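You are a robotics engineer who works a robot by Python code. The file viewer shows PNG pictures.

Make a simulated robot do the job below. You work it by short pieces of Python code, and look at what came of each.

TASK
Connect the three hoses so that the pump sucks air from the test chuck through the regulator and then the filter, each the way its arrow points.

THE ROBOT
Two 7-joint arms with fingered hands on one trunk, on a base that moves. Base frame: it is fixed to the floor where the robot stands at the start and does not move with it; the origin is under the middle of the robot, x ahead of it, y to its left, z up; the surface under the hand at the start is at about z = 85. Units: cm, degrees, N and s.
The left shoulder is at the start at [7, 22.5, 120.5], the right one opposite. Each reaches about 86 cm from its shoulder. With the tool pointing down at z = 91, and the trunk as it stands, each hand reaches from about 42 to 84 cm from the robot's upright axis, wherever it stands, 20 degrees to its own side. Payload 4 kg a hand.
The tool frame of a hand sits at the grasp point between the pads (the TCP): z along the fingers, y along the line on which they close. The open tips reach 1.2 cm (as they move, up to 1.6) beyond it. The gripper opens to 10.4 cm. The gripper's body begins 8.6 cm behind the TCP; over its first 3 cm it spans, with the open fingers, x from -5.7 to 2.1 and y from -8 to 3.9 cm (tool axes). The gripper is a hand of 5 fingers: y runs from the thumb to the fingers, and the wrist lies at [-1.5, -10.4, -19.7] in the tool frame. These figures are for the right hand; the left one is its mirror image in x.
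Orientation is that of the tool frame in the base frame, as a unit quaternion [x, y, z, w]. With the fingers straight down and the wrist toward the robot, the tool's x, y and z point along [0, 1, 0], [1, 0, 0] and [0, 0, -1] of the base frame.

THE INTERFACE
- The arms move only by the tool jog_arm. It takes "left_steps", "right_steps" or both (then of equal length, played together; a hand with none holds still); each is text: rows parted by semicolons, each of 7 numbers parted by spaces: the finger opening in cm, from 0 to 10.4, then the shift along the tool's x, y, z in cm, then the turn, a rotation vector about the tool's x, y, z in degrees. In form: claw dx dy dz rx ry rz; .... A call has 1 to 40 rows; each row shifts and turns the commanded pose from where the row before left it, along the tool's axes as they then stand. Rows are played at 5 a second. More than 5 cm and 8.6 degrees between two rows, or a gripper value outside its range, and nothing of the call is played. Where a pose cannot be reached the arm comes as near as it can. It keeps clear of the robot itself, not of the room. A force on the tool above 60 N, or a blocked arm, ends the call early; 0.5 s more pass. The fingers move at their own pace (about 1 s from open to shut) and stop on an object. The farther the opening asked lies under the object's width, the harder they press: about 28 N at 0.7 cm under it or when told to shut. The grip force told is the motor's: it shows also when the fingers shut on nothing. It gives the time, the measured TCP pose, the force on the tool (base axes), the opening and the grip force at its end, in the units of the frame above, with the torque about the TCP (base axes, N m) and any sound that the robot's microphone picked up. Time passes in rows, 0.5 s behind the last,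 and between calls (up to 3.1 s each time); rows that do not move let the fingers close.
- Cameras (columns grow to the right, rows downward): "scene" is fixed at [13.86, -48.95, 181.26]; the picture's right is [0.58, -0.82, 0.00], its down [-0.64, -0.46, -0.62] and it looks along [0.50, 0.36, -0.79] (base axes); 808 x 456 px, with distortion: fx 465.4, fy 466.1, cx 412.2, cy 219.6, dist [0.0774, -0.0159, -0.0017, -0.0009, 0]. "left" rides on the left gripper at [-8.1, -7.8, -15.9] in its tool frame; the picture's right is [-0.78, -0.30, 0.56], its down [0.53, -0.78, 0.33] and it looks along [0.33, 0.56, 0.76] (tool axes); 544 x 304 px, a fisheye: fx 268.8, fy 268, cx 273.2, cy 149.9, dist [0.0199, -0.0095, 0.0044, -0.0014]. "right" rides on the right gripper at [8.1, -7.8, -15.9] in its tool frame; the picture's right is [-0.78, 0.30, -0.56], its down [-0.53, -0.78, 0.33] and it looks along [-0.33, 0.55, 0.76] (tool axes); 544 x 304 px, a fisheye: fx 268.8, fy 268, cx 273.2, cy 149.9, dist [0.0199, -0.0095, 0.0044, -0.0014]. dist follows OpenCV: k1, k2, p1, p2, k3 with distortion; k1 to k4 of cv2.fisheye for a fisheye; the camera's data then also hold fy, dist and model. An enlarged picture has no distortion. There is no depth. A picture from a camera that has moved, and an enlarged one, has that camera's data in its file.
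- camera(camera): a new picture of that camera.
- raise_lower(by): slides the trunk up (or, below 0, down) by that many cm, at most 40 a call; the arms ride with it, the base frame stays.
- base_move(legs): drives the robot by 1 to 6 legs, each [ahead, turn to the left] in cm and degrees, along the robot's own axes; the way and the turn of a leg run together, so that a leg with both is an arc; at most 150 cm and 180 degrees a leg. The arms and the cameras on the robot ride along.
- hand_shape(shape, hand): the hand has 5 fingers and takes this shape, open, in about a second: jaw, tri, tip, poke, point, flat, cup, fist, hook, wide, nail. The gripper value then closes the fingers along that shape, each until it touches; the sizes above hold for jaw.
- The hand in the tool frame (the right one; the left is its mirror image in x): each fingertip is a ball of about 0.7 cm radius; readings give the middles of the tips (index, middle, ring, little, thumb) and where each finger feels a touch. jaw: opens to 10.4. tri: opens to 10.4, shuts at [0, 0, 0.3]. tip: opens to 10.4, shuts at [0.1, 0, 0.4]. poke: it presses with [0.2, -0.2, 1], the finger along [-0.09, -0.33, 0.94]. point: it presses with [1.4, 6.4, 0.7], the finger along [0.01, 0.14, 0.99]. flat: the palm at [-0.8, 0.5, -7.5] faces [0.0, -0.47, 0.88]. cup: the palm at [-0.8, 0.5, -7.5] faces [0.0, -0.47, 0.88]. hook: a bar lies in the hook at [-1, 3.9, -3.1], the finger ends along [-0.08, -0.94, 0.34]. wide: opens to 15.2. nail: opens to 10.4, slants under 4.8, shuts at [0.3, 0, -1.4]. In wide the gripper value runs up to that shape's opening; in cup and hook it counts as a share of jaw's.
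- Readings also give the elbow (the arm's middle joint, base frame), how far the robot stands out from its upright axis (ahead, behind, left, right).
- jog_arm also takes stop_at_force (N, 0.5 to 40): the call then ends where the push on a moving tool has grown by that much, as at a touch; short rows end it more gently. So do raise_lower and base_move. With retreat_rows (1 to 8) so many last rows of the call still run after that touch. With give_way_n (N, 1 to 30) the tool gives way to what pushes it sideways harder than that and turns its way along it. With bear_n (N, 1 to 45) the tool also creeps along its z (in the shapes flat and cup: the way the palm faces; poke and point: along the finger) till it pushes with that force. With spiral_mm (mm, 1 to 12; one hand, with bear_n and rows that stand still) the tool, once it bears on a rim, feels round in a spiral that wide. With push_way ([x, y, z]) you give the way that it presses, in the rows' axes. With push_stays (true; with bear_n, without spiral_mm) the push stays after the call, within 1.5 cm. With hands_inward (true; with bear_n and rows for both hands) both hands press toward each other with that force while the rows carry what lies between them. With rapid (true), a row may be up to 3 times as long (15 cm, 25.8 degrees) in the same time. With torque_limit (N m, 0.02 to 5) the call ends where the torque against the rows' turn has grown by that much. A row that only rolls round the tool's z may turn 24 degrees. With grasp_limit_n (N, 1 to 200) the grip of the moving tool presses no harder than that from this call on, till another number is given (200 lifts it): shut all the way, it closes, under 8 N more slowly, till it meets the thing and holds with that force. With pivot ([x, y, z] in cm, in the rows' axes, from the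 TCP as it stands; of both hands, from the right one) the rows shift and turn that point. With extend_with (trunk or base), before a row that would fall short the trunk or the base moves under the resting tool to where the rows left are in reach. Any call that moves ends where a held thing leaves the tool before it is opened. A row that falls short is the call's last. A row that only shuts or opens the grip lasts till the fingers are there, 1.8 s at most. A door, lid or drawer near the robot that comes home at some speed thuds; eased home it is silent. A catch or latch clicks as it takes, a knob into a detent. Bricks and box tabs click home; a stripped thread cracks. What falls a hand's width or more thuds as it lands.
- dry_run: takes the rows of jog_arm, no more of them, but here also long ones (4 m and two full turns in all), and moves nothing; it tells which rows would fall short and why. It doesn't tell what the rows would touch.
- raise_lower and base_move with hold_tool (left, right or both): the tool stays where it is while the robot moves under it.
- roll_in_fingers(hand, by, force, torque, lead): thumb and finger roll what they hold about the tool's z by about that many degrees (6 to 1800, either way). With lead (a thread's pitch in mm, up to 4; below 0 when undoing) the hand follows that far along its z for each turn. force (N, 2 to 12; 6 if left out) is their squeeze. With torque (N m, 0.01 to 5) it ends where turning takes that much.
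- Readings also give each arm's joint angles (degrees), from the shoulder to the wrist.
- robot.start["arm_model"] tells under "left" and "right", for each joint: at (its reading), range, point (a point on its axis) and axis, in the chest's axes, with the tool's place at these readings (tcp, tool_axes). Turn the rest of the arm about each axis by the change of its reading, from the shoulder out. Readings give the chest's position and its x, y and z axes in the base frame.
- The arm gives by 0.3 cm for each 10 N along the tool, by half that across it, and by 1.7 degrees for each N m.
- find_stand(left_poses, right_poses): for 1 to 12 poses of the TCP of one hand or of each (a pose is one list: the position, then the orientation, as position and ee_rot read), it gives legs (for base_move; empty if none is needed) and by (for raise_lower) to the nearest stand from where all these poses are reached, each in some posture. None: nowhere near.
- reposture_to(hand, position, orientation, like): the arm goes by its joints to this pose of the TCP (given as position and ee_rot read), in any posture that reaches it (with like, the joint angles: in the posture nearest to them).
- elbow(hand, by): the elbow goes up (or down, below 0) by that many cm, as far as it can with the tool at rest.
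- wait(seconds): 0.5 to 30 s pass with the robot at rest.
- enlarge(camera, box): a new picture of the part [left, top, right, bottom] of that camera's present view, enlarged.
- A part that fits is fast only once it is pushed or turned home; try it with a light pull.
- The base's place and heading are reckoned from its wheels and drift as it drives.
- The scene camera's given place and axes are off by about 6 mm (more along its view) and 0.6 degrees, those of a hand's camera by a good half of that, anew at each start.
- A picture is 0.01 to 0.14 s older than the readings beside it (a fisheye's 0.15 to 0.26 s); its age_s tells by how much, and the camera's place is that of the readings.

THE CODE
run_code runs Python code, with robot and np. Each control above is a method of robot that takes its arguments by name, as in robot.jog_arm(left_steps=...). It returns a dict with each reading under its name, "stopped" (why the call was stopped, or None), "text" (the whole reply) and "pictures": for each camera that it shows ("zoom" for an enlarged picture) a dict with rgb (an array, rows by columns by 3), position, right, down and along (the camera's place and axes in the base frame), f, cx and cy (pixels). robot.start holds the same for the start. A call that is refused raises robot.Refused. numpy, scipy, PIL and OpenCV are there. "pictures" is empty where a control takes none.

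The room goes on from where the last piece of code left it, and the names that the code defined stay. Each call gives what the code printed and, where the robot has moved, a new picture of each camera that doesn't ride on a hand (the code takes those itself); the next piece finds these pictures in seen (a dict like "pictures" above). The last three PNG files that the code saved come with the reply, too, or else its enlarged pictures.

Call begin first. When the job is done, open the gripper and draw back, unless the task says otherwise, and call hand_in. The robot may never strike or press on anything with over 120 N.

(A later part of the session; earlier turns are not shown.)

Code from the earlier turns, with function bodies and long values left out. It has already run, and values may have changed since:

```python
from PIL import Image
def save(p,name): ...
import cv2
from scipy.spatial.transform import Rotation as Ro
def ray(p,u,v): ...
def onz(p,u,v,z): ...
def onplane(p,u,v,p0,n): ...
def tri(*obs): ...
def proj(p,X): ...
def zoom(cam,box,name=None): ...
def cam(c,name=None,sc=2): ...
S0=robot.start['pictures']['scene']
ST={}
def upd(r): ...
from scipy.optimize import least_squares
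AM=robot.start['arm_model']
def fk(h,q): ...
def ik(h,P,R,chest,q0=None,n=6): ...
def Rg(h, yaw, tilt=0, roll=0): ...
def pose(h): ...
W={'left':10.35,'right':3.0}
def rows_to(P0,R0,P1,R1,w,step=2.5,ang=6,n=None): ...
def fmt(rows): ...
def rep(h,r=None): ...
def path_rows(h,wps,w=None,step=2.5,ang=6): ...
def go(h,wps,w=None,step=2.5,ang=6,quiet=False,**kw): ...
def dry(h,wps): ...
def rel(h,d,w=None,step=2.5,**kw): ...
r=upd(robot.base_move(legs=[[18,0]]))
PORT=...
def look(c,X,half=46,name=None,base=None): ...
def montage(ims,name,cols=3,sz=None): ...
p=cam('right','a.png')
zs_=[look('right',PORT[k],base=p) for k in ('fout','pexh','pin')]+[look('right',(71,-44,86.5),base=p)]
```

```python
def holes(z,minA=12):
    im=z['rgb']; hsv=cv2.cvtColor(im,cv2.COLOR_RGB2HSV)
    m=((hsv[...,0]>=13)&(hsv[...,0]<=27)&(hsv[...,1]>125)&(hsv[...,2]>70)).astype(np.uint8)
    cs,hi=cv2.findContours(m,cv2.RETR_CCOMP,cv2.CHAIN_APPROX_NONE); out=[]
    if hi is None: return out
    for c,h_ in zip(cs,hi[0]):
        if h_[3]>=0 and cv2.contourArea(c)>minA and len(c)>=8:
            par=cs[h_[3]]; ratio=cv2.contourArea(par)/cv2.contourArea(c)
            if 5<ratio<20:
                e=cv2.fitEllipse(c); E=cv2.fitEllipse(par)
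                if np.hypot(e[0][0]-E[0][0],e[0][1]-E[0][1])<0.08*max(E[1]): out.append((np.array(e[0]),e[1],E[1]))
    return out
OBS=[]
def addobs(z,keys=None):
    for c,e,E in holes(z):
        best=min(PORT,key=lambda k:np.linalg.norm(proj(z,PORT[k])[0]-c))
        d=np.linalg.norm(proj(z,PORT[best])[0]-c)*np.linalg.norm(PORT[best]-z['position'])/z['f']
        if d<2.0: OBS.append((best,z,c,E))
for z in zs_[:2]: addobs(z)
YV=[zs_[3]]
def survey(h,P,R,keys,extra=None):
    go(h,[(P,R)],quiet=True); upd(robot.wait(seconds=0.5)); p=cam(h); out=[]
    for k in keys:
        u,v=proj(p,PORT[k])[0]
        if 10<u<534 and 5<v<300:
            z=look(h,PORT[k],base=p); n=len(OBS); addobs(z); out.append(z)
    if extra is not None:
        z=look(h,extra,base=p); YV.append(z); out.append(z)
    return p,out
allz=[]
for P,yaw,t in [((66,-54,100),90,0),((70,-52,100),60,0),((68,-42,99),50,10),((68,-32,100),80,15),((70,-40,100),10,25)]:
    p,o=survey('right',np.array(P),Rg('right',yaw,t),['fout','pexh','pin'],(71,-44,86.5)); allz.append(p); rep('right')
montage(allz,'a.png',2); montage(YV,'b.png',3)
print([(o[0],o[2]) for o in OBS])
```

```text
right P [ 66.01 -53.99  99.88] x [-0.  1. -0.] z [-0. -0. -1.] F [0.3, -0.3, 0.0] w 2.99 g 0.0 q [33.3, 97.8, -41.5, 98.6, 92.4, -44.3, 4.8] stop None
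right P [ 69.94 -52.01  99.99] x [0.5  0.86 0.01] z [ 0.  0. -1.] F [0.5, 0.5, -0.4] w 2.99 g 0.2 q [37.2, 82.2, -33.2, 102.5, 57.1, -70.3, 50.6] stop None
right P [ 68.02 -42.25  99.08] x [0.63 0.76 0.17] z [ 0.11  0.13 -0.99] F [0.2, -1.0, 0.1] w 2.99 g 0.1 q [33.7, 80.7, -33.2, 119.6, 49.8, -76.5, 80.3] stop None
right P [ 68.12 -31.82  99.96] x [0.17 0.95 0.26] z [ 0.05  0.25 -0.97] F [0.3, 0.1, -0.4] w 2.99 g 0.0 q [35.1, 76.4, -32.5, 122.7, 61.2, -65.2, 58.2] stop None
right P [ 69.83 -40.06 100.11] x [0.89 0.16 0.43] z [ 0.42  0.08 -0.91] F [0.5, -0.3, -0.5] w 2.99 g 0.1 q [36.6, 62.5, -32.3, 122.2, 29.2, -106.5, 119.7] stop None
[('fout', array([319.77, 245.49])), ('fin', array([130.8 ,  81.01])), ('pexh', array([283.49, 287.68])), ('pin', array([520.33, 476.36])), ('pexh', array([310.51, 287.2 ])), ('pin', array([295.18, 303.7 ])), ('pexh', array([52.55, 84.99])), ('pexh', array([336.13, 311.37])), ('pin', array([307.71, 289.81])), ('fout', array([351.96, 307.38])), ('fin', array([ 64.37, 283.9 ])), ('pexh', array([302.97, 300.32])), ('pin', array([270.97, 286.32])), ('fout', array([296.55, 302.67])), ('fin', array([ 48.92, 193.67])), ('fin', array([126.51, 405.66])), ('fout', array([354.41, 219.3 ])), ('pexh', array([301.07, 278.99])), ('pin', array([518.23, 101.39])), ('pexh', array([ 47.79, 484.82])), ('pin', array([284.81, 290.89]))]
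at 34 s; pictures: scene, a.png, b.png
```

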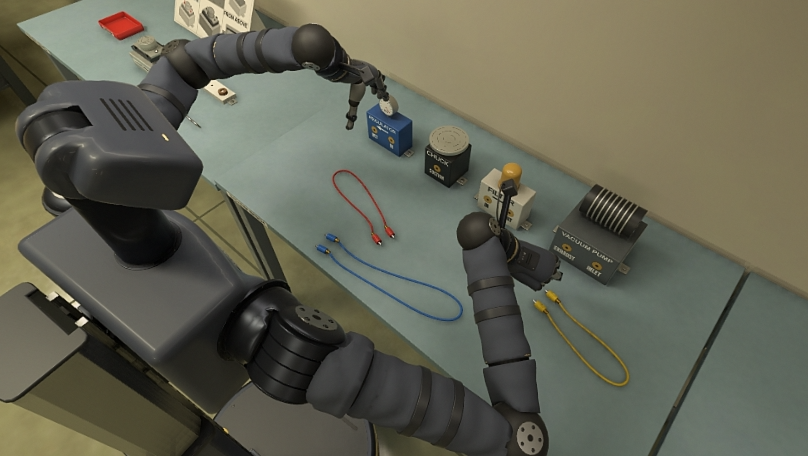

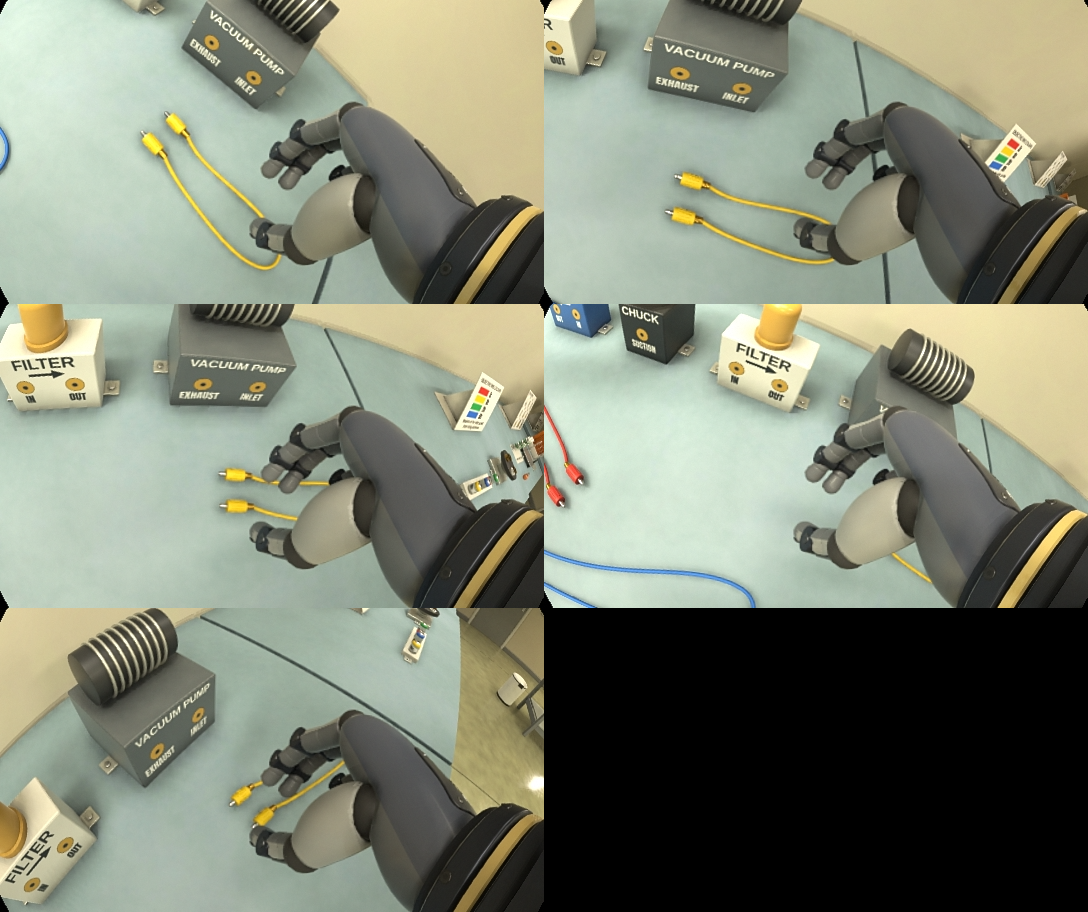

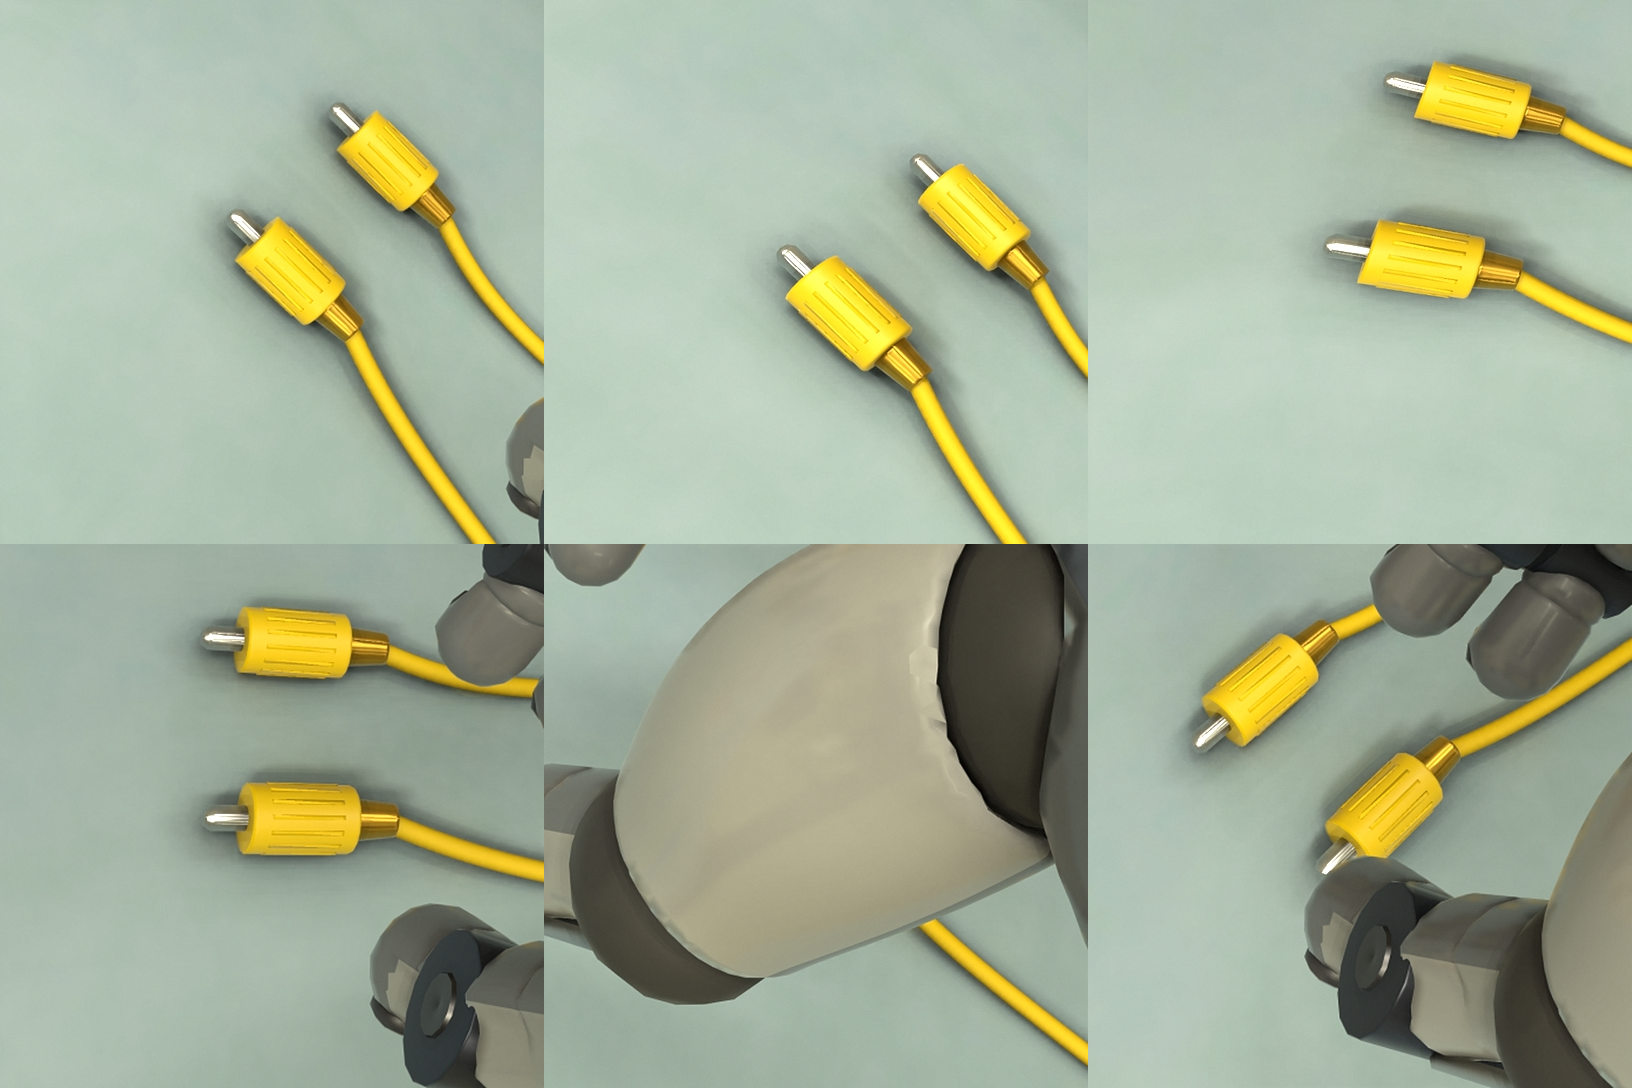

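```python
CAL={'left':np.zeros(6),'right':np.zeros(6),'scene':np.zeros(6)}
def corr(z,c=None):
    if c is None: c=CAL[z['cam']]
    B=np.stack([z['right'],z['down'],z['along']],1)
    B2=B@Ro.from_rotvec(np.radians(c[3:6])).as_matrix()
    q=dict(z); q['position']=np.array(z['position'])+B@c[:3]; q['right'],q['down'],q['along']=B2.T
    return q
PO=[]
for i,d in {0:[(339,111),(447,220),(237,218),(353,335)],1:[(376,163),(495,281),(245,255),(376,383)],2:[(307,82),(475,121),(249,246),(433,275)],3:[(213,94),(386,106),(213,273),(397,276)],5:[(115,198),(243,86),(238,320),(364,203)]}.items():
    for k,c in zip(['y1t','y1f','y2t','y2f'],d): PO.append((k,YV[i],np.array(c,float),None))
def bundle(obs,cams,sig=(0.3,0.35)):
    keys=sorted({o[0] for o in obs})
    X0=[tri(*[(corr(o[1]),*o[2]) for o in obs if o[0]==k])[0] for k in keys]
    def f(x):
        C=dict(CAL); 
        for j,c in enumerate(cams): C[c]=x[6*j:6*j+6]
        X=x[6*len(cams):].reshape(-1,3); res=[]
        for o in obs:
            z=corr(o[1],C[o[1]['cam']]); Xk=X[keys.index(o[0])]
            res+=list((proj(z,Xk)[0]-o[2])*np.dot(Xk-z['position'],z['along'])/z['f']/0.05)
        for c in cams:
            s=2 if c=='scene' else 1
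            res+=list(C[c][:3]/sig[0]/s)+list(C[c][3:]/sig[1]/s)
        return np.array(res)
    s=least_squares(f,np.r_[np.concatenate([CAL[c] for c in cams]) if cams else [],np.ravel(X0)])
    cov=np.linalg.inv(s.jac.T@s.jac); sd=np.sqrt(np.diag(cov))
    X=s.x[6*len(cams):].reshape(-1,3)
    print('rms cm',np.sqrt(np.mean(s.fun[:2*len(obs)]**2))*0.05,'max',np.abs(s.fun[:2*len(obs)]).max()*0.05)
    for j,c in enumerate(cams): print(c,s.x[6*j:6*j+6],sd[6*j:6*j+6])
    for k,x,e in zip(keys,X,sd[6*len(cams):].reshape(-1,3)): print(k,x,e)
    return {c:s.x[6*j:6*j+6] for j,c in enumerate(cams)},dict(zip(keys,X))
bundle(OBS+PO,[])
C,X=bundle(OBS+PO,['right'])
for a in ('y1','y2'):
    d=X[a+'t']-X[a+'f']; print(a,np.linalg.norm(d),np.degrees(np.arctan2(d[1],d[0])),d)
```

```text
rms cm 0.09825506131129333 max 0.28333177820771255
fin [ 86.97 -20.94  91.1 ] [0.13 0.06 0.15]
fout [ 86.42 -27.26  90.99] [0.13 0.03 0.15]
pexh [ 85.57 -42.96  90.11] [0.06 0.02 0.07]
pin [ 84.84 -50.58  90.02] [0.06 0.04 0.07]
y1f [ 73.93 -47.61  86.07] [0.04 0.04 0.11]
y1t [ 75.   -43.65  86.02] [0.04 0.03 0.1 ]
y2f [ 70.02 -46.61  85.92] [0.03 0.04 0.1 ]
y2t [ 71.11 -42.62  85.97] [0.03 0.03 0.1 ]
rms cm 0.058558224176250354 max 0.2023009478589789
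right [-0.58 -0.22  0.01 -0.48  0.52  0.1 ] [0.12 0.09 0.13 0.14 0.17 0.11]
fin [ 88.01 -20.44  89.86] [0.24 0.08 0.33]
fout [ 87.31 -27.01  89.88] [0.21 0.04 0.3 ]
pexh [ 85.88 -42.9   89.61] [0.07 0.05 0.16]
pin [ 85.09 -50.57  89.56] [0.07 0.05 0.16]
y1f [ 74.05 -47.52  85.57] [0.05 0.05 0.17]
y1t [ 75.16 -43.53  85.51] [0.06 0.04 0.17]
y2f [ 70.11 -46.48  85.44] [0.05 0.05 0.17]
y2t [ 71.24 -42.46  85.47] [0.05 0.04 0.17]
y1 4.1429819603231515 74.44321998026248 [ 1.11  3.99 -0.06]
y2 4.172465404651563 74.22224202576962 [1.13 4.02 0.03]
at 34 s; pictures: none, as the robot has not moved
```

```python
CAL['right']=C['right']
for o in OBS+PO:
    z=corr(o[1]); Xk=X[o[0]]
    print(o[0],np.round(z['position']),(proj(z,Xk)[0]-o[2])*np.dot(Xk-z['position'],z['along'])/z['f'])
z=corr(YV[0]); zz=85.47
for nm,c in dict(a=(236,261),b=(277,218),c=(304,325),d=(345,281),t=(232,212),p1=(234,229),p2=(247,216)).items(): print(nm,onz(z,*c,zz))
z=corr(YV[3])
for nm,c in dict(a=(243,240),b=(243,311),c=(357,241),d=(357,310),t=(202,273),p1=(225,260),p2=(225,286),base=(247,274)).items(): print(nm,onz(z,*c,zz))
go('right',[((70,-34,92),Rg('right',74))])
r=rel('right',(0,0,-4.5),step=1.5,stop_at_force=2.5)
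r=rel('right',(0,0,-2.5),step=0.15,stop_at_force=2.5)
print(r['text'])
```

```text
fout [ 58. -35. 120.] [-0.03  0.07]
fin [ 58. -35. 120.] [-0.03  0.05]
pexh [ 58. -35. 120.] [-0.03  0.14]
pin [ 58. -45. 115.] [ 0.04 -0.  ]
pexh [ 58. -45. 115.] [ 0.03 -0.04]
pin [ 58. -45. 115.] [ 0.02 -0.01]
pexh [ 58. -45. 115.] [ 0.03 -0.05]
pexh [ 67. -41. 116.] [ 0.   -0.01]
pin [ 67. -41. 116.] [-0.01  0.02]
fout [ 66. -32. 116.] [0.   0.03]
fin [ 66. -32. 116.] [-0.01  0.03]
pexh [ 66. -32. 116.] [-0.02 -0.  ]
pin [ 66. -32. 116.] [-0.03  0.01]
fout [ 61. -26. 117.] [-0.02 -0.19]
fin [ 61. -26. 117.] [-0.03 -0.2 ]
fin [ 70. -32. 118.] [ 0.09 -0.  ]
fout [ 70. -32. 118.] [0.07 0.02]
pexh [ 70. -32. 118.] [-0.01  0.  ]
pin [ 70. -32. 118.] [0. 0.]
pexh [ 70. -32. 118.] [-0.01  0.01]
pin [ 70. -32. 118.] [0.01 0.01]
y1t [ 58. -35. 120.] [-0.05  0.16]
y1f [ 58. -35. 120.] [-0.04  0.13]
y2t [ 58. -35. 120.] [-0.03  0.15]
y2f [ 58. -35. 120.] [-0.01  0.1 ]
y1t [ 58. -45. 115.] [ 0.05 -0.08]
y1f [ 58. -45. 115.] [ 0.06 -0.08]
y2t [ 58. -45. 115.] [ 0.07 -0.08]
y2f [ 58. -45. 115.] [ 0.1  -0.08]
y1t [ 67. -41. 116.] [-0.05 -0.02]
y1f [ 67. -41. 116.] [-0.04  0.  ]
y2t [ 67. -41. 116.] [-0.06 -0.06]
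y2f [ 67. -41. 116.] [-0.06  0.02]
y1t [ 66. -32. 116.] [-0.01 -0.02]
y1f [ 66. -32. 116.] [-0.   -0.03]
y2t [ 66. -32. 116.] [ 0.03 -0.03]
y2f [ 66. -32. 116.] [-0.02  0.01]
y1t [ 70. -32. 118.] [-0.01 -0.04]
y1f [ 70. -32. 118.] [-0.01 -0.  ]
y2t [ 70. -32. 118.] [0.01 0.06]
y2f [ 70. -32. 118.] [-0.01  0.  ]
a [ 70.42 -42.9   85.47]
b [ 71.9  -43.33  85.47]
c [ 69.82 -45.16  85.47]
d [ 71.33 -45.65  85.47]
t [ 71.46 -42.24  85.47]
p1 [ 71.1  -42.48  85.47]
p2 [ 71.56 -42.62  85.47]
a [ 71.76 -43.27  85.47]
b [ 70.27 -42.83  85.47]
c [ 71.11 -45.82  85.47]
d [ 69.63 -45.33  85.47]
t [ 71.28 -42.2   85.47]
p1 [ 71.43 -42.76  85.47]
p2 [ 70.89 -42.6   85.47]
base [ 71.02 -43.14  85.47]
right P [ 70.01 -33.97  92.02] x [ 0.27  0.96 -0.  ] z [-0. -0. -1.] F [-0.5, 0.1, -0.5] w 2.99 g 0.0 q [37.7, 65.5, -44.5, 117.1, 39.2, -76.1, 61.0] stop None
right P [ 70.17 -33.85  87.52] x [ 0.28  0.96 -0.  ] z [-0.  0. -1.] F [0.1, 0.1, 0.3] w 2.99 g 0.1 q [33.1, 63.6, -46.4, 114.0, 33.7, -71.1, 62.8] stop None
right P [ 69.95 -33.9   86.16] x [ 0.28  0.96 -0.  ] z [-0.  0. -1.] F [0.8, -0.2, -0.1] w 3.0 g 0.0 q [31.9, 63.0, -46.8, 113.1, 32.3, -69.7, 63.2] stop stopped in row 10 (right hand): the force on the tool changed by as much as was asked; the commanded pose now lies on the row's line, as far along as the tool got
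   > right_touch: [-, -, -, -, [0.44, -2.69, 1.16]]
   > stopped in row 10 (right hand): the force on the tool changed by as much as was asked; the commanded pose now lies on the row's line, as far along as the tool got
time: 41.6
left_position: [74.42, 5.68, 115.02]
left_ee_rot: [0.707, 0.707, 0.0, 0.0]
left_contact_force: [-0.5, 0.0, -0.3]
left_torque: [-0.03, -0.03, 0.04]
left_gripper_width: 10.37
left_grip_force: 0.1
left_shape: jaw
left_fingertips: [[-0.59, 5.84, 0.3], [1.17, 5.93, 0.39], [2.85, 5.96, 0.01], [4.36, 5.82, -1.88], [0.02, -5.91, 0.23]]
left_joint angles: [96.3, 26.0, -72.6, 100.5, -116.6, 97.3, -111.4]
left_elbow: [55.52, 35.49, 124.65]
right_position: [69.95, -33.9, 86.16]
right_ee_rot: [0.799, 0.601, -0.001, -0.001]
right_contact_force: [0.8, -0.2, -0.1]
right_torque: [0.01, 0.01, -0.03]
right_gripper_width: 3.0
right_grip_force: 0.0
right_shape: tri
right_fingertips: [[0.89, 2.23, 0.33], [-0.84, 2.23, 0.36], [-2.49, -0.72, -5.49], [-3.61, -0.83, -6.15], [-0.02, -2.29, 0.27]]
right_touch: [-, -, -, -, [0.44, -2.69, 1.16]]
right_joint angles: [31.9, 63.0, -46.8, 113.1, 32.3, -69.7, 63.2]
right_elbow: [34.68, -51.14, 107.4]
right joints allow a turn about the tool's z of: [120.0, -210.0]
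trunk travel left (down, up): [-70.1, 23.9]
robot x, y, heading: [18.28, -0.16, -0.1]
stands out: [63.8, 27.0, 42.2, 59.1]
chest position: [18.23, -0.09, 120.68]
chest axes: [[1.0, -0.0002, -0.0001], [0.0002, 1.0, 0.0001], [0.0001, -0.0001, 1.0]]
stopped in row 10 (right hand): the force on the tool changed by as much as was asked; the commanded pose now lies on the row's line, as far along as the tool got
at 42 s; pictures: scene
```

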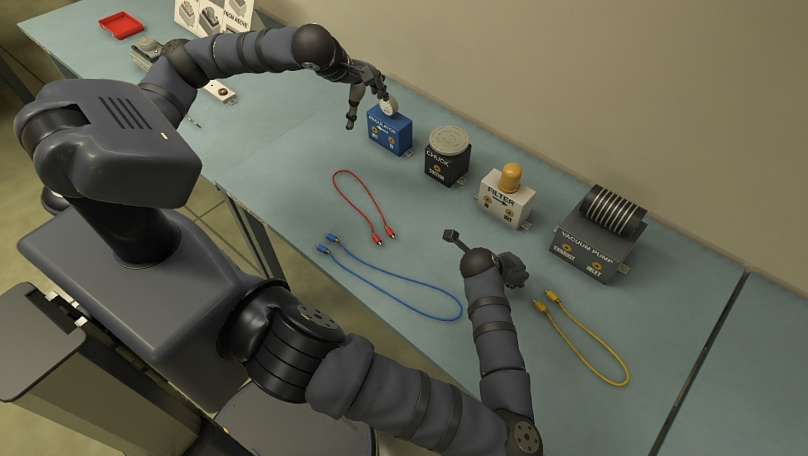

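```python
ZP=85.78
def bundle(obs,cams,sig=(0.3,0.35),zprior={},vn=(0.04,0.1),verbose=True):
    keys=sorted({o[0] for o in obs})
    vk=lambda z:(z['cam'],)+tuple(np.round(z['position'],2))
    views=sorted({vk(o[1]) for o in obs if o[1]['cam']!='scene'})
    X0=[tri(*[(corr(o[1]),*o[2]) for o in obs if o[0]==k])[0] for k in keys]
    nc=6*len(cams); nv=6*len(views)
    def f(x):
        C=dict(CAL)
        for j,c in enumerate(cams): C[c]=x[6*j:6*j+6]
        V=x[nc:nc+nv].reshape(-1,6); X=x[nc+nv:].reshape(-1,3); res=[]
        for o in obs:
            c=C[o[1]['cam']]
            if o[1]['cam']!='scene': c=c+V[views.index(vk(o[1]))]
            z=corr(o[1],c); Xk=X[keys.index(o[0])]
            res+=list((proj(z,Xk)[0]-o[2])*np.dot(Xk-z['position'],z['along'])/z['f']/0.03)
        for c in cams:
            s=2 if c=='scene' else 1
            res+=list(C[c][:3]/sig[0]/s)+list(C[c][3:]/sig[1]/s)
        res+=list((V/np.array([vn[0]]*3+[vn[1]]*3)).ravel())
        for k,zv in zprior.items():
            if k in keys: res.append((X[keys.index(k),2]-zv)/0.04)
        return np.array(res)
    s=least_squares(f,np.r_[np.concatenate([CAL[c] for c in cams]) if cams else [],np.zeros(nv),np.ravel(X0)])
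    cov=np.linalg.inv(s.jac.T@s.jac); sd=np.sqrt(np.diag(cov))
    X=s.x[nc+nv:].reshape(-1,3)
    if verbose:
        print('rms cm',np.sqrt(np.mean(s.fun[:2*len(obs)]**2))*0.03,'chi2',2*s.cost,'dof',len(s.fun)-len(s.x))
        for j,c in enumerate(cams): print(c,s.x[6*j:6*j+6],sd[6*j:6*j+6])
        for k,x,e in zip(keys,X,sd[nc+nv:].reshape(-1,3)): print(k,x,e)
    return {c:s.x[6*j:6*j+6] for j,c in enumerate(cams)},dict(zip(keys,X))
C,X=bundle(OBS+PO,['right'],zprior={k:ZP for k in ['y1t','y1f','y2t','y2f']})
CAL['right']=C['right']
for k in X:
    if k in PORT: PORT[k]=X[k]
def plug(t,f):
    a=t-f; a[2]=0; a/=np.linalg.norm(a); c=(t+0.25*a+f)/2-0.02*a; c[2]=ZP
    return c,np.degrees(np.arctan2(a[1],a[0]))
def avec(yaw): return np.array([np.cos(np.radians(yaw)),np.sin(np.radians(yaw)),0])
def tips(h):
    P,R=pose(h); return np.array(ST[h+'_fingertips'])@R.T+P
def overlay(z,h=None,pts=[],plugs=[],name=None):
    zc=corr(z); im=z['rgb'].copy()
    if h:
        for i in (0,1,4):
            T=tips(h)[i]; u,v=proj(zc,T)[0]; d=np.dot(T-zc['position'],zc['along'])
            cv2.circle(im,(int(round(u)),int(round(v))),int(0.7*z['f']/d),(255,0,255),1,cv2.LINE_AA)
    for T in pts:
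        u,v=proj(zc,T)[0]; cv2.drawMarker(im,(int(round(u)),int(round(v))),(255,0,0),cv2.MARKER_CROSS,12,1)
    for c,a in plugs:
        e1=np.cross(a,[0,0,1.]); e1/=np.linalg.norm(e1); e2=np.cross(a,e1); th=np.linspace(0,2*np.pi,40)[:,None]
        for s,r_ in [(1.22,.775),(-1.22,.775),(1.22,.25),(1.97,.25),(-2.17,.3)]:
            cv2.polylines(im,[np.round(proj(zc,c+s*a+r_*(np.cos(th)*e1+np.sin(th)*e2))*8).astype(np.int32)],True,(0,255,255),1,cv2.LINE_AA,3)
    if name: Image.fromarray(im).save(name)
    return im
c1,yaw1=plug(X['y1t'],X['y1f']); print(c1,yaw1)
TILT=7; OFF=0.35
rel('right',(0,0,5),quiet=True)
Pg=c1-OFF*avec(yaw1); Pg[2]=86.2
go('right',[(Pg+[0,0,5],Rg('right',yaw1,TILT)),(Pg+[0,0,2.2],None)])
upd(robot.wait(seconds=0.5))
z=look('right',c1+[0,0,1],half=46); overlay(z,'right',plugs=[(c1,avec(yaw1))],name='a.png')
```

```text
rms cm 0.015923969678644644 chi2 39.61849264982435 dof 62
right [-0.33 -0.08 -0.01 -0.18  0.21  0.03] [0.11 0.1  0.13 0.16 0.19 0.19]
fin [ 87.84 -20.47  90.02] [0.24 0.13 0.26]
fout [ 87.2  -27.02  89.99] [0.19 0.1  0.22]
pexh [ 85.63 -42.85  89.98] [0.08 0.08 0.08]
pin [ 84.88 -50.43  89.96] [0.08 0.08 0.08]
y1f [ 73.97 -47.52  85.8 ] [0.07 0.07 0.04]
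y1t [ 75.05 -43.54  85.79] [0.07 0.07 0.04]
y2f [ 70.03 -46.48  85.76] [0.07 0.07 0.04]
y2t [ 71.14 -42.49  85.77] [0.07 0.07 0.04]
[ 74.54 -45.43  85.78] 74.9184758813667
right P [ 74.48 -45.67  88.38] x [0.26 0.96 0.13] z [ 0.03  0.12 -0.99] F [0.2, 0.2, 0.2] w 3.0 g 0.1 q [32.0, 70.3, -39.6, 92.9, 56.7, -50.4, 39.2] stop None
at 45 s; pictures: scene, a.png
```

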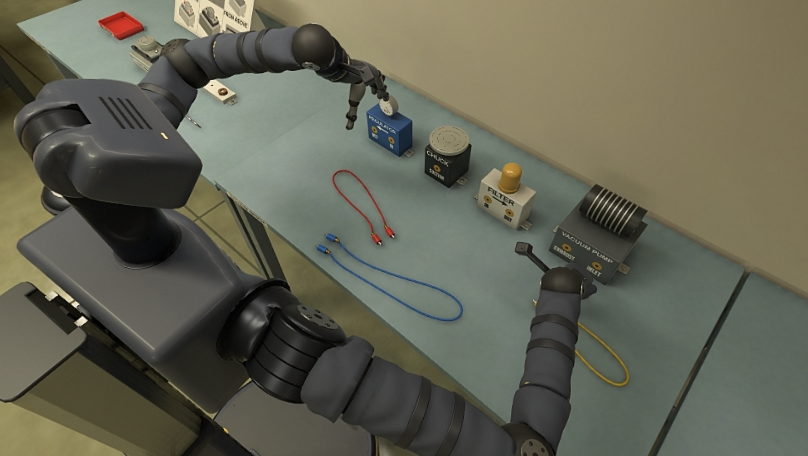

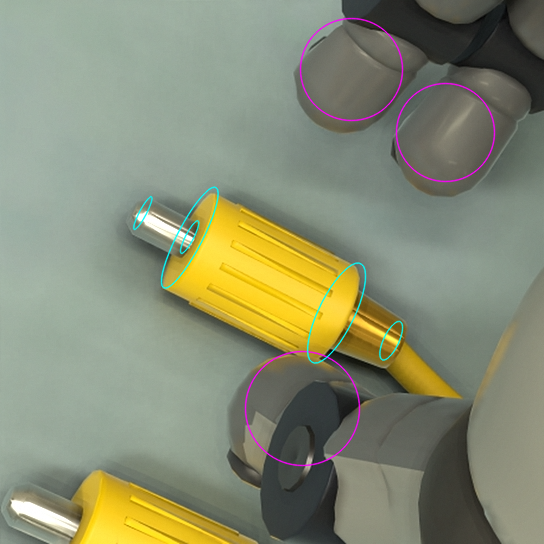

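```python
r=go('right',[(Pg+[0,0,0.6],Rg('right',yaw1,TILT))],step=0.6,stop_at_force=3)
r=go('right',[(Pg+[0,0,-0.15],Rg('right',yaw1,TILT))],step=0.12,stop_at_force=2)
z0=look('right',c1,half=46); im0=overlay(z0,'right',plugs=[(c1,avec(yaw1))])
def grip(h,w,n=1,**kw):
    W[h]=w; r=upd(robot.jog_arm(**{h+'_steps':'; '.join([f'{w} 0 0 0 0 0 0']*n)},**kw)); rep(h,r); print('   tips',ST[h+'_fingertips']); return r
grip('right',2.0)
z1_=look('right',c1,half=46); im1=overlay(z1_,'right',plugs=[(c1,avec(yaw1))])
montage([im0,im1],'a.png',2)
P,R=pose('right'); print('plug in tool',R.T@(c1-P))
```

```text
right P [ 74.34 -45.84  86.84] x [0.26 0.96 0.13] z [ 0.03  0.12 -0.99] F [0.5, -0.5, 0.2] w 3.0 g 0.0 q [30.7, 69.5, -40.0, 91.9, 55.4, -48.6, 39.6] stop None
right P [ 74.48 -45.69  86.23] x [0.26 0.96 0.12] z [ 0.03  0.11 -0.99] F [-0.2, 0.8, 0.8] w 3.0 g 0.0 q [30.7, 68.8, -40.3, 91.4, 54.8, -48.8, 39.5] stop stopped in row 7 (right hand): the force on the tool changed by as much as was asked; the commanded pose now lies on the row's line, as far along as the tool got
   > right_touch: [-, [-1.24, 1.97, 1.21], -, -, -]
   > stopped in row 7 (right hand): the force on the tool changed by as much as was asked; the commanded pose now lies on the row's line, as far along as the tool got
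right P [ 74.51 -45.7   86.24] x [0.26 0.96 0.12] z [ 0.03  0.12 -0.99] F [0.0, -0.4, 1.8] w 1.84 g 5.6 q [30.7, 68.8, -40.3, 91.3, 54.9, -48.8, 39.5] stop None
   > right_mean force: [0.13, -0.22, 0.59]
   > right_touch: [[0.85, 0.94, 0.36], [-0.77, 0.92, 0.37], -, -, [0.15, -0.4, 0.26]]
   tips [[0.76, 1.36, 0.35], [-0.94, 1.41, 0.27], [-2.5, -0.74, -6.18], [-3.58, -0.75, -6.73], [0.11, -0.97, 0.06]]
plug in tool [ 0.21 -0.04  0.49]
at 49 s; pictures: scene, a.png
```

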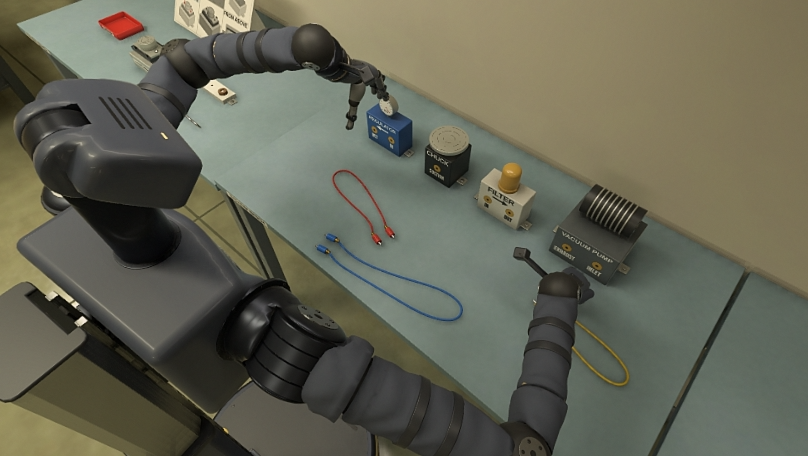

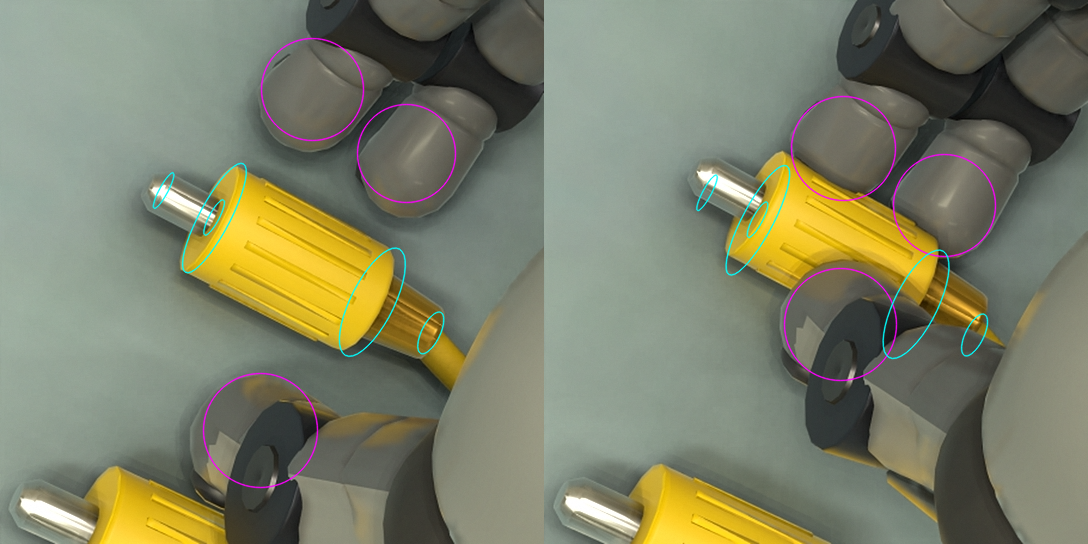

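```python
grip('right',1.3)
zA=look('right',c1,half=46)
rel('right',(0,0,4),step=0.8)
print(ST['right_fingertips'])
P,R=pose('right')
zB=look('right',P+[0,0,-0.4],half=46)
montage([zA,zB],'a.png',2)
```

```text
right P [ 74.5  -45.73  86.29] x [0.26 0.96 0.12] z [ 0.03  0.12 -0.99] F [-0.7, -0.7, 3.1] w 1.59 g 19.2 q [30.8, 68.9, -40.2, 91.4, 54.9, -48.8, 39.4] stop None
   > right_mean force: [-0.34, -0.44, 1.64]
   > right_touch: [[0.82, 0.94, 0.38], [-0.76, 0.87, 0.53], -, -, [0.12, -0.43, 0.3]]
   tips [[0.74, 1.25, 0.32], [-1.21, 1.23, 0.22], [-2.53, -0.51, -6.46], [-3.69, -0.57, -6.97], [0.09, -0.82, -0.02]]
right P [ 74.39 -45.81  88.21] x [0.26 0.96 0.12] z [ 0.03  0.12 -0.99] F [-0.2, -0.4, 0.0] w 1.32 g 0.1 q [31.8, 70.0, -39.3, 93.1, 56.1, -51.1, 39.4] stop stopped in row 4 (right hand): the held thing left the tool; the commanded pose is now the measured one
   > stopped in row 4 (right hand): the held thing left the tool; the commanded pose is now the measured one
[[0.87, 1.4, 0.45], [-0.92, 1.31, 0.47], [-2.45, -0.72, -5.54], [-3.57, -0.78, -6.12], [-0.07, -1.4, 0.36]]
at 51 s; pictures: scene, a.png
```

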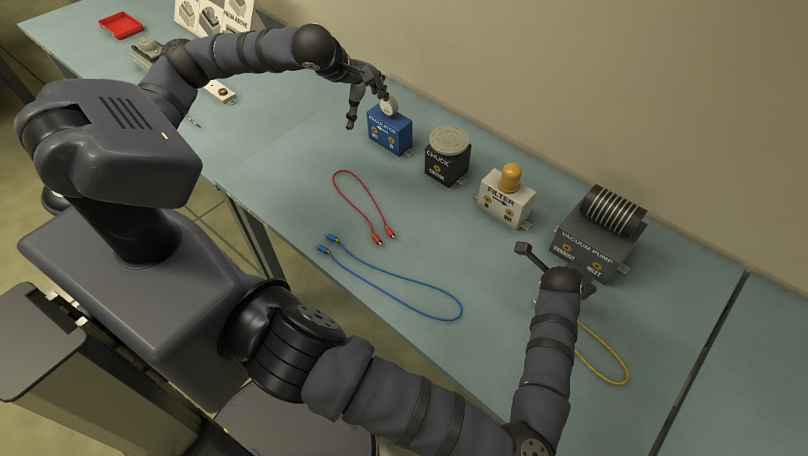

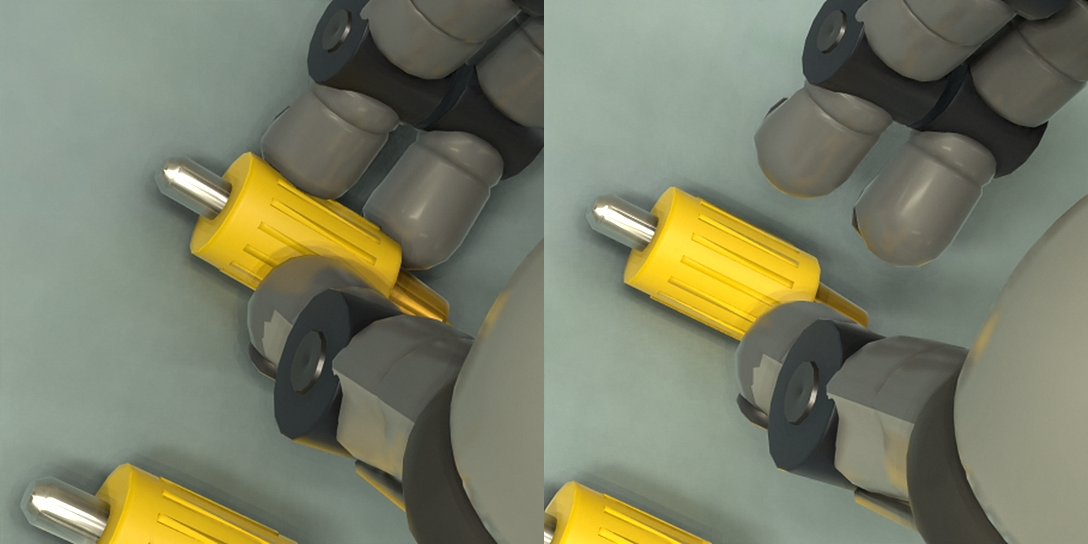

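```python
rel('right',(0,0,2),quiet=True)
for w in [3.0,2.4,2.0,1.6,1.2]:
    r=upd(robot.jog_arm(right_steps=f'{w} 0 0 0 0 0 0'))
    t=np.array(r['right_fingertips']); print(w,r['right_gripper_width'],r['right_grip_force'],t[[0,1,4,2]].tolist())
    r=upd(robot.wait(seconds=1))
    t=np.array(r['right_fingertips']); print('     ',r['right_gripper_width'],r['right_grip_force'],t[[0,1,4,2]].tolist())
grip('right',3.0)
z=look('right',c1,half=46); overlay(z,'right',plugs=[(c1,avec(yaw1))],name='a.png')
P,R=pose('right')
look('scene',P,half=67,name='b.png')
```

```text
3.0 2.92 0.2 [[0.87, 2.16, 0.41], [-0.91, 2.25, 0.45], [-0.1, -2.27, 0.34], [-2.45, -0.72, -5.54]]
      2.99 0.0 [[0.87, 2.16, 0.41], [-0.91, 2.25, 0.45], [-0.1, -2.27, 0.34], [-2.45, -0.72, -5.54]]
2.4 2.3 0.0 [[0.91, 1.95, 0.41], [-0.83, 1.88, 0.39], [-0.04, -1.95, 0.23], [-2.57, -0.68, -5.5]]
      2.36 0.1 [[0.91, 1.95, 0.41], [-0.83, 1.88, 0.39], [0.0, -2.04, 0.38], [-2.57, -0.68, -5.5]]
2.0 2.17 0.1 [[0.76, 1.55, 0.42], [-0.85, 1.83, 0.42], [-0.01, -1.76, 0.34], [-2.57, -0.68, -5.5]]
      2.11 0.0 [[0.88, 1.69, 0.38], [-0.85, 1.83, 0.42], [-0.01, -1.76, 0.34], [-2.57, -0.68, -5.5]]
1.6 1.6 0.1 [[0.79, 1.19, 0.3], [-0.88, 1.23, 0.3], [0.08, -0.98, 0.14], [-2.6, -0.73, -5.66]]
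      1.7 0.0 [[0.91, 1.55, 0.47], [-0.87, 1.52, 0.36], [-0.01, -1.55, 0.29], [-2.47, -0.73, -5.61]]
1.2 1.29 0.2 [[0.76, 1.13, 0.25], [-0.9, 1.09, 0.31], [0.08, -0.76, 0.11], [-2.47, -0.73, -5.61]]
      1.1 0.1 [[0.87, 1.21, 0.42], [-0.91, 1.26, 0.4], [-0.03, -1.4, 0.3], [-2.45, -0.71, -5.58]]
right P [ 74.4  -45.56  90.2 ] x [0.26 0.96 0.12] z [ 0.03  0.12 -0.99] F [0.4, 1.3, -0.8] w 2.84 g 0.1 q [33.2, 71.0, -38.4, 94.6, 57.5, -53.6, 39.3] stop None
   > right_mean force: [-0.15, -0.1, 0.04]
   tips [[0.96, 2.19, 0.42], [-0.9, 2.26, 0.4], [-2.45, -0.71, -5.58], [-3.66, -0.8, -6.08], [-0.06, -2.31, 0.33]]
at 62 s; pictures: scene, a.png, b.png
```

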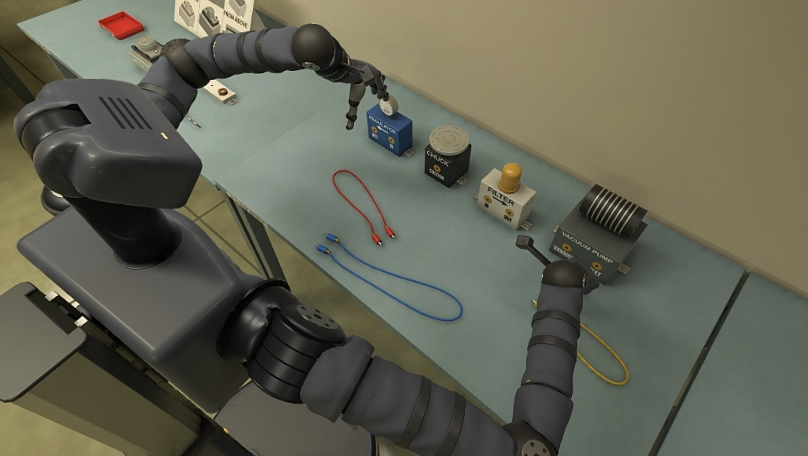

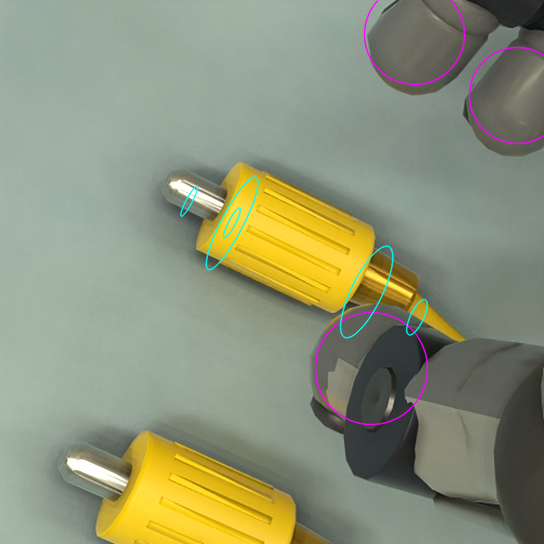

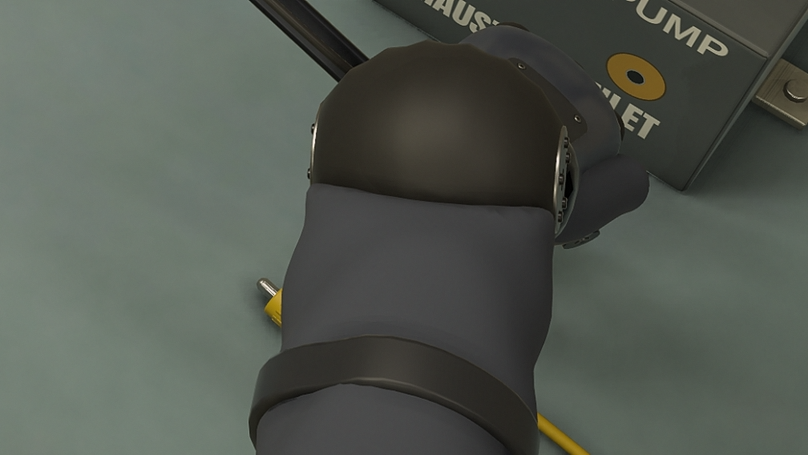

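```python
def plugpx(z,t,f,zz=ZP):
    zc=corr(z); T=onz(zc,*t,zz); F=onz(zc,*f,zz); c,yaw=plug(T,F); print('plug',c,round(yaw,1),'len',round(np.linalg.norm(T-F),2)); return c,yaw
c1,yaw1=plugpx(z,(180,191),(411,303))
def Rgr(h,yaw,tilt,roll): return Rg(h,yaw,tilt,-roll if h=='right' else roll)
def gpose(h,c,yaw,tilt=3,roll=6,off=0.3):
    R=Rgr(h,yaw,tilt,roll); s=1 if h=='right' else -1
    return c-R@np.array([s*off,0.15,0.3]),R
Pg,Rgp=gpose('right',c1,yaw1)
print(Pg)
go('right',[(Pg+[0,0,2.3],Rgp)],w=2.6)
go('right',[(Pg+[0,0,0.8],Rgp)],step=0.5,stop_at_force=3)
go('right',[(Pg+[0,0,-0.1],Rgp)],step=0.12,stop_at_force=2.5)
zA=look('right',c1); 
grip('right',0,n=3,grasp_limit_n=3,bear_n=3)
zB=look('right',c1)
grip('right',0,n=6,bear_n=4)
zC=look('right',c1)
print(tips('right')[[0,1,4]])
montage([overlay(zA,'right',plugs=[(c1,avec(yaw1))]),zB,zC],'a.png',3)
```

```text
plug [ 74.69 -45.28  85.78] 76.1 len 4.16
[ 74.44 -45.55  86.05]
right P [ 74.54 -45.55  88.33] x [0.24 0.97 0.05] z [ 0.11  0.02 -0.99] F [0.4, 0.2, -1.0] w 2.64 g 0.0 q [28.4, 71.5, -39.2, 98.0, 44.8, -47.7, 46.6] stop None
right P [ 74.39 -45.72  86.8 ] x [0.23 0.97 0.05] z [ 0.11  0.03 -0.99] F [0.4, 0.5, 0.6] w 2.64 g 0.0 q [27.0, 70.8, -39.6, 96.8, 44.0, -45.6, 46.4] stop None
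right P [ 74.52 -45.61  86.43] x [0.23 0.97 0.05] z [ 0.11  0.03 -0.99] F [0.1, -0.7, 0.3] w 2.67 g 0.1 q [26.8, 70.3, -39.7, 96.3, 43.4, -45.3, 46.5] stop stopped in row 7 (right hand): the force on the tool changed by as much as was asked; the commanded pose now lies on the row's line, as far along as the tool got
   > right_touch: [-, -, -, -, [0.31, -2.46, 1.18]]
   > stopped in row 7 (right hand): the force on the tool changed by as much as was asked; the commanded pose now lies on the row's line, as far along as the tool got
right P [ 74.36 -45.58  86.42] x [0.24 0.97 0.05] z [ 0.11  0.03 -0.99] F [-0.6, 0.0, 3.1] w 0.87 g 2.9 q [26.7, 70.1, -39.6, 96.5, 42.7, -45.7, 47.4] stop None
   > right_mean force: [-0.11, -0.29, 2.89]
   > right_touch: [[0.97, 0.38, 0.64], [-0.72, 0.59, 0.54], -, -, [0.12, -1.01, 0.57]]
   tips [[1.04, 1.02, 0.54], [-0.89, 1.1, 0.38], [-2.43, -0.72, -5.98], [-3.62, -0.69, -6.61], [-0.06, -1.45, 0.42]]
right P [ 74.36 -45.58  86.43] x [0.24 0.97 0.05] z [ 0.11  0.03 -0.99] F [-0.9, -1.1, 3.8] w 0.7 g 3.0 q [26.7, 70.0, -39.6, 96.5, 42.7, -45.7, 47.3] stop None
   > right_mean force: [-0.29, -0.17, 3.83]
   > right_touch: [[0.95, 0.55, 0.66], [-0.64, 0.6, 0.54], -, -, [0.13, -1.24, 0.72]]
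   tips [[0.84, 1.05, 0.54], [-0.89, 1.1, 0.38], [-2.51, -0.68, -6.01], [-3.62, -0.69, -6.61], [-0.06, -1.45, 0.42]]
[[ 75.63 -45.01  86.05]
 [ 75.25 -46.7   86.12]
 [ 72.99 -45.28  85.86]]
at 69 s; pictures: scene, a.png
```

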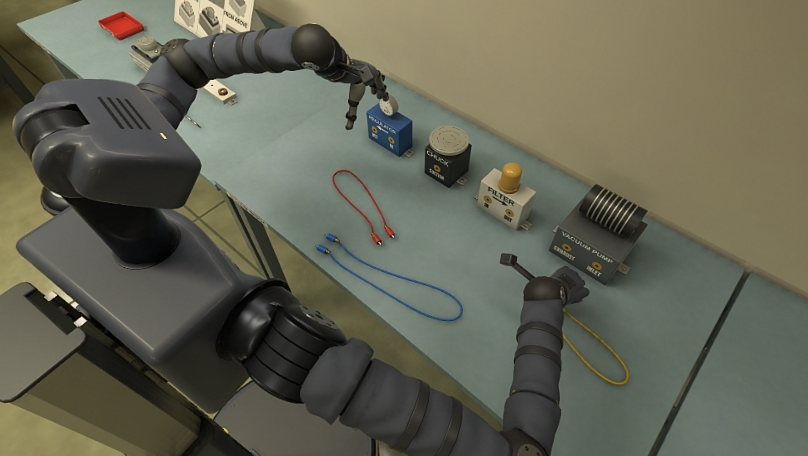

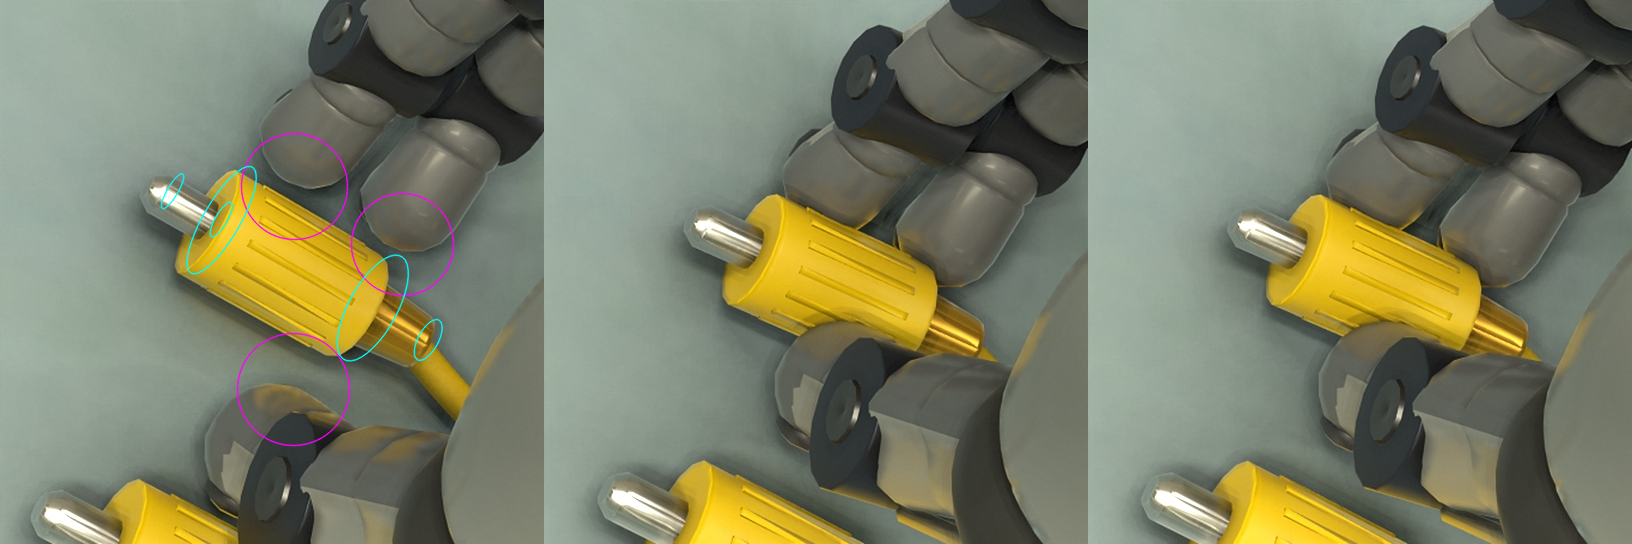

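```python
r=upd(robot.jog_arm(right_steps='0 0 0 0 2 0 0; 0 0 0 0 2 0 0; 0 0 0 0 0 0 0; 0 0 0 0 0 0 0; 0 0 0 0 0 0 0',bear_n=3,pivot=[0,-1.4,1.0])); rep('right',r); print(ST['right_fingertips'],tips('right')[[0,1,4]])
zA=look('right',c1)
grip('right',0,n=3,grasp_limit_n=8)
print(tips('right')[[0,1,4]])
zB=look('right',c1)
rel('right',(0,0,2),step=0.4); print(ST['right_fingertips'])
def inhand(h,name=None):
    P,R=pose(h); return look(h,P+R@np.array([0,0,0.4]),name=name)
zC=inhand('right')
montage([zA,zB,zC],'a.png',3)
```

```text
right P [ 74.47 -45.56  86.49] x [0.24 0.97 0.05] z [ 0.05  0.04 -1.  ] F [-0.5, 0.4, 2.8] w 0.68 g 3.2 q [30.0, 68.7, -40.4, 94.0, 48.1, -49.5, 42.0] stop None
   > right_mean force: [-0.27, 0.15, 3.54]
   > right_touch: [[0.89, 0.38, 0.6], [-0.62, 0.66, 0.5], -, -, [0.1, -0.91, 0.49]]
[[0.9, 0.89, 0.57], [-0.89, 1.1, 0.38], [-2.51, -0.68, -6.01], [-3.62, -0.69, -6.61], [-0.06, -1.45, 0.42]] [[ 75.58 -44.88  86.  ]
 [ 75.35 -46.67  86.11]
 [ 73.07 -45.25  86.01]]
right P [ 74.45 -45.57  86.46] x [0.24 0.97 0.05] z [ 0.05  0.04 -1.  ] F [0.3, 0.4, 2.1] w 0.81 g 7.7 q [29.9, 68.7, -40.4, 94.0, 48.1, -49.5, 42.0] stop None
   > right_mean force: [0.14, 0.3, 2.84]
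   > right_touch: [[0.73, 0.5, 0.51], [-0.59, 0.63, 0.46], -, -, [0.05, -0.98, 0.5]]
   tips [[0.92, 0.97, 0.43], [-0.74, 1.09, 0.41], [-2.58, -0.51, -6.34], [-3.73, -0.63, -6.9], [-0.01, -1.41, 0.3]]
[[ 75.63 -44.89  86.12]
 [ 75.35 -46.53  86.05]
 [ 73.09 -45.23  86.11]]
right P [ 74.57 -45.68  88.31] x [0.24 0.97 0.05] z [ 0.05  0.04 -1.  ] F [-0.2, 0.6, 0.2] w 0.81 g 8.0 q [31.2, 69.9, -39.6, 95.5, 49.8, -51.6, 41.4] stop None
   > right_touch: [[0.74, 0.47, 0.53], [-0.63, 0.63, 0.5], -, -, [0.08, -0.89, 0.51]]
[[0.92, 0.97, 0.43], [-0.74, 1.09, 0.41], [-2.46, -0.49, -6.44], [-3.71, -0.52, -6.99], [-0.01, -1.41, 0.3]]
at 73 s; pictures: scene, a.png
```

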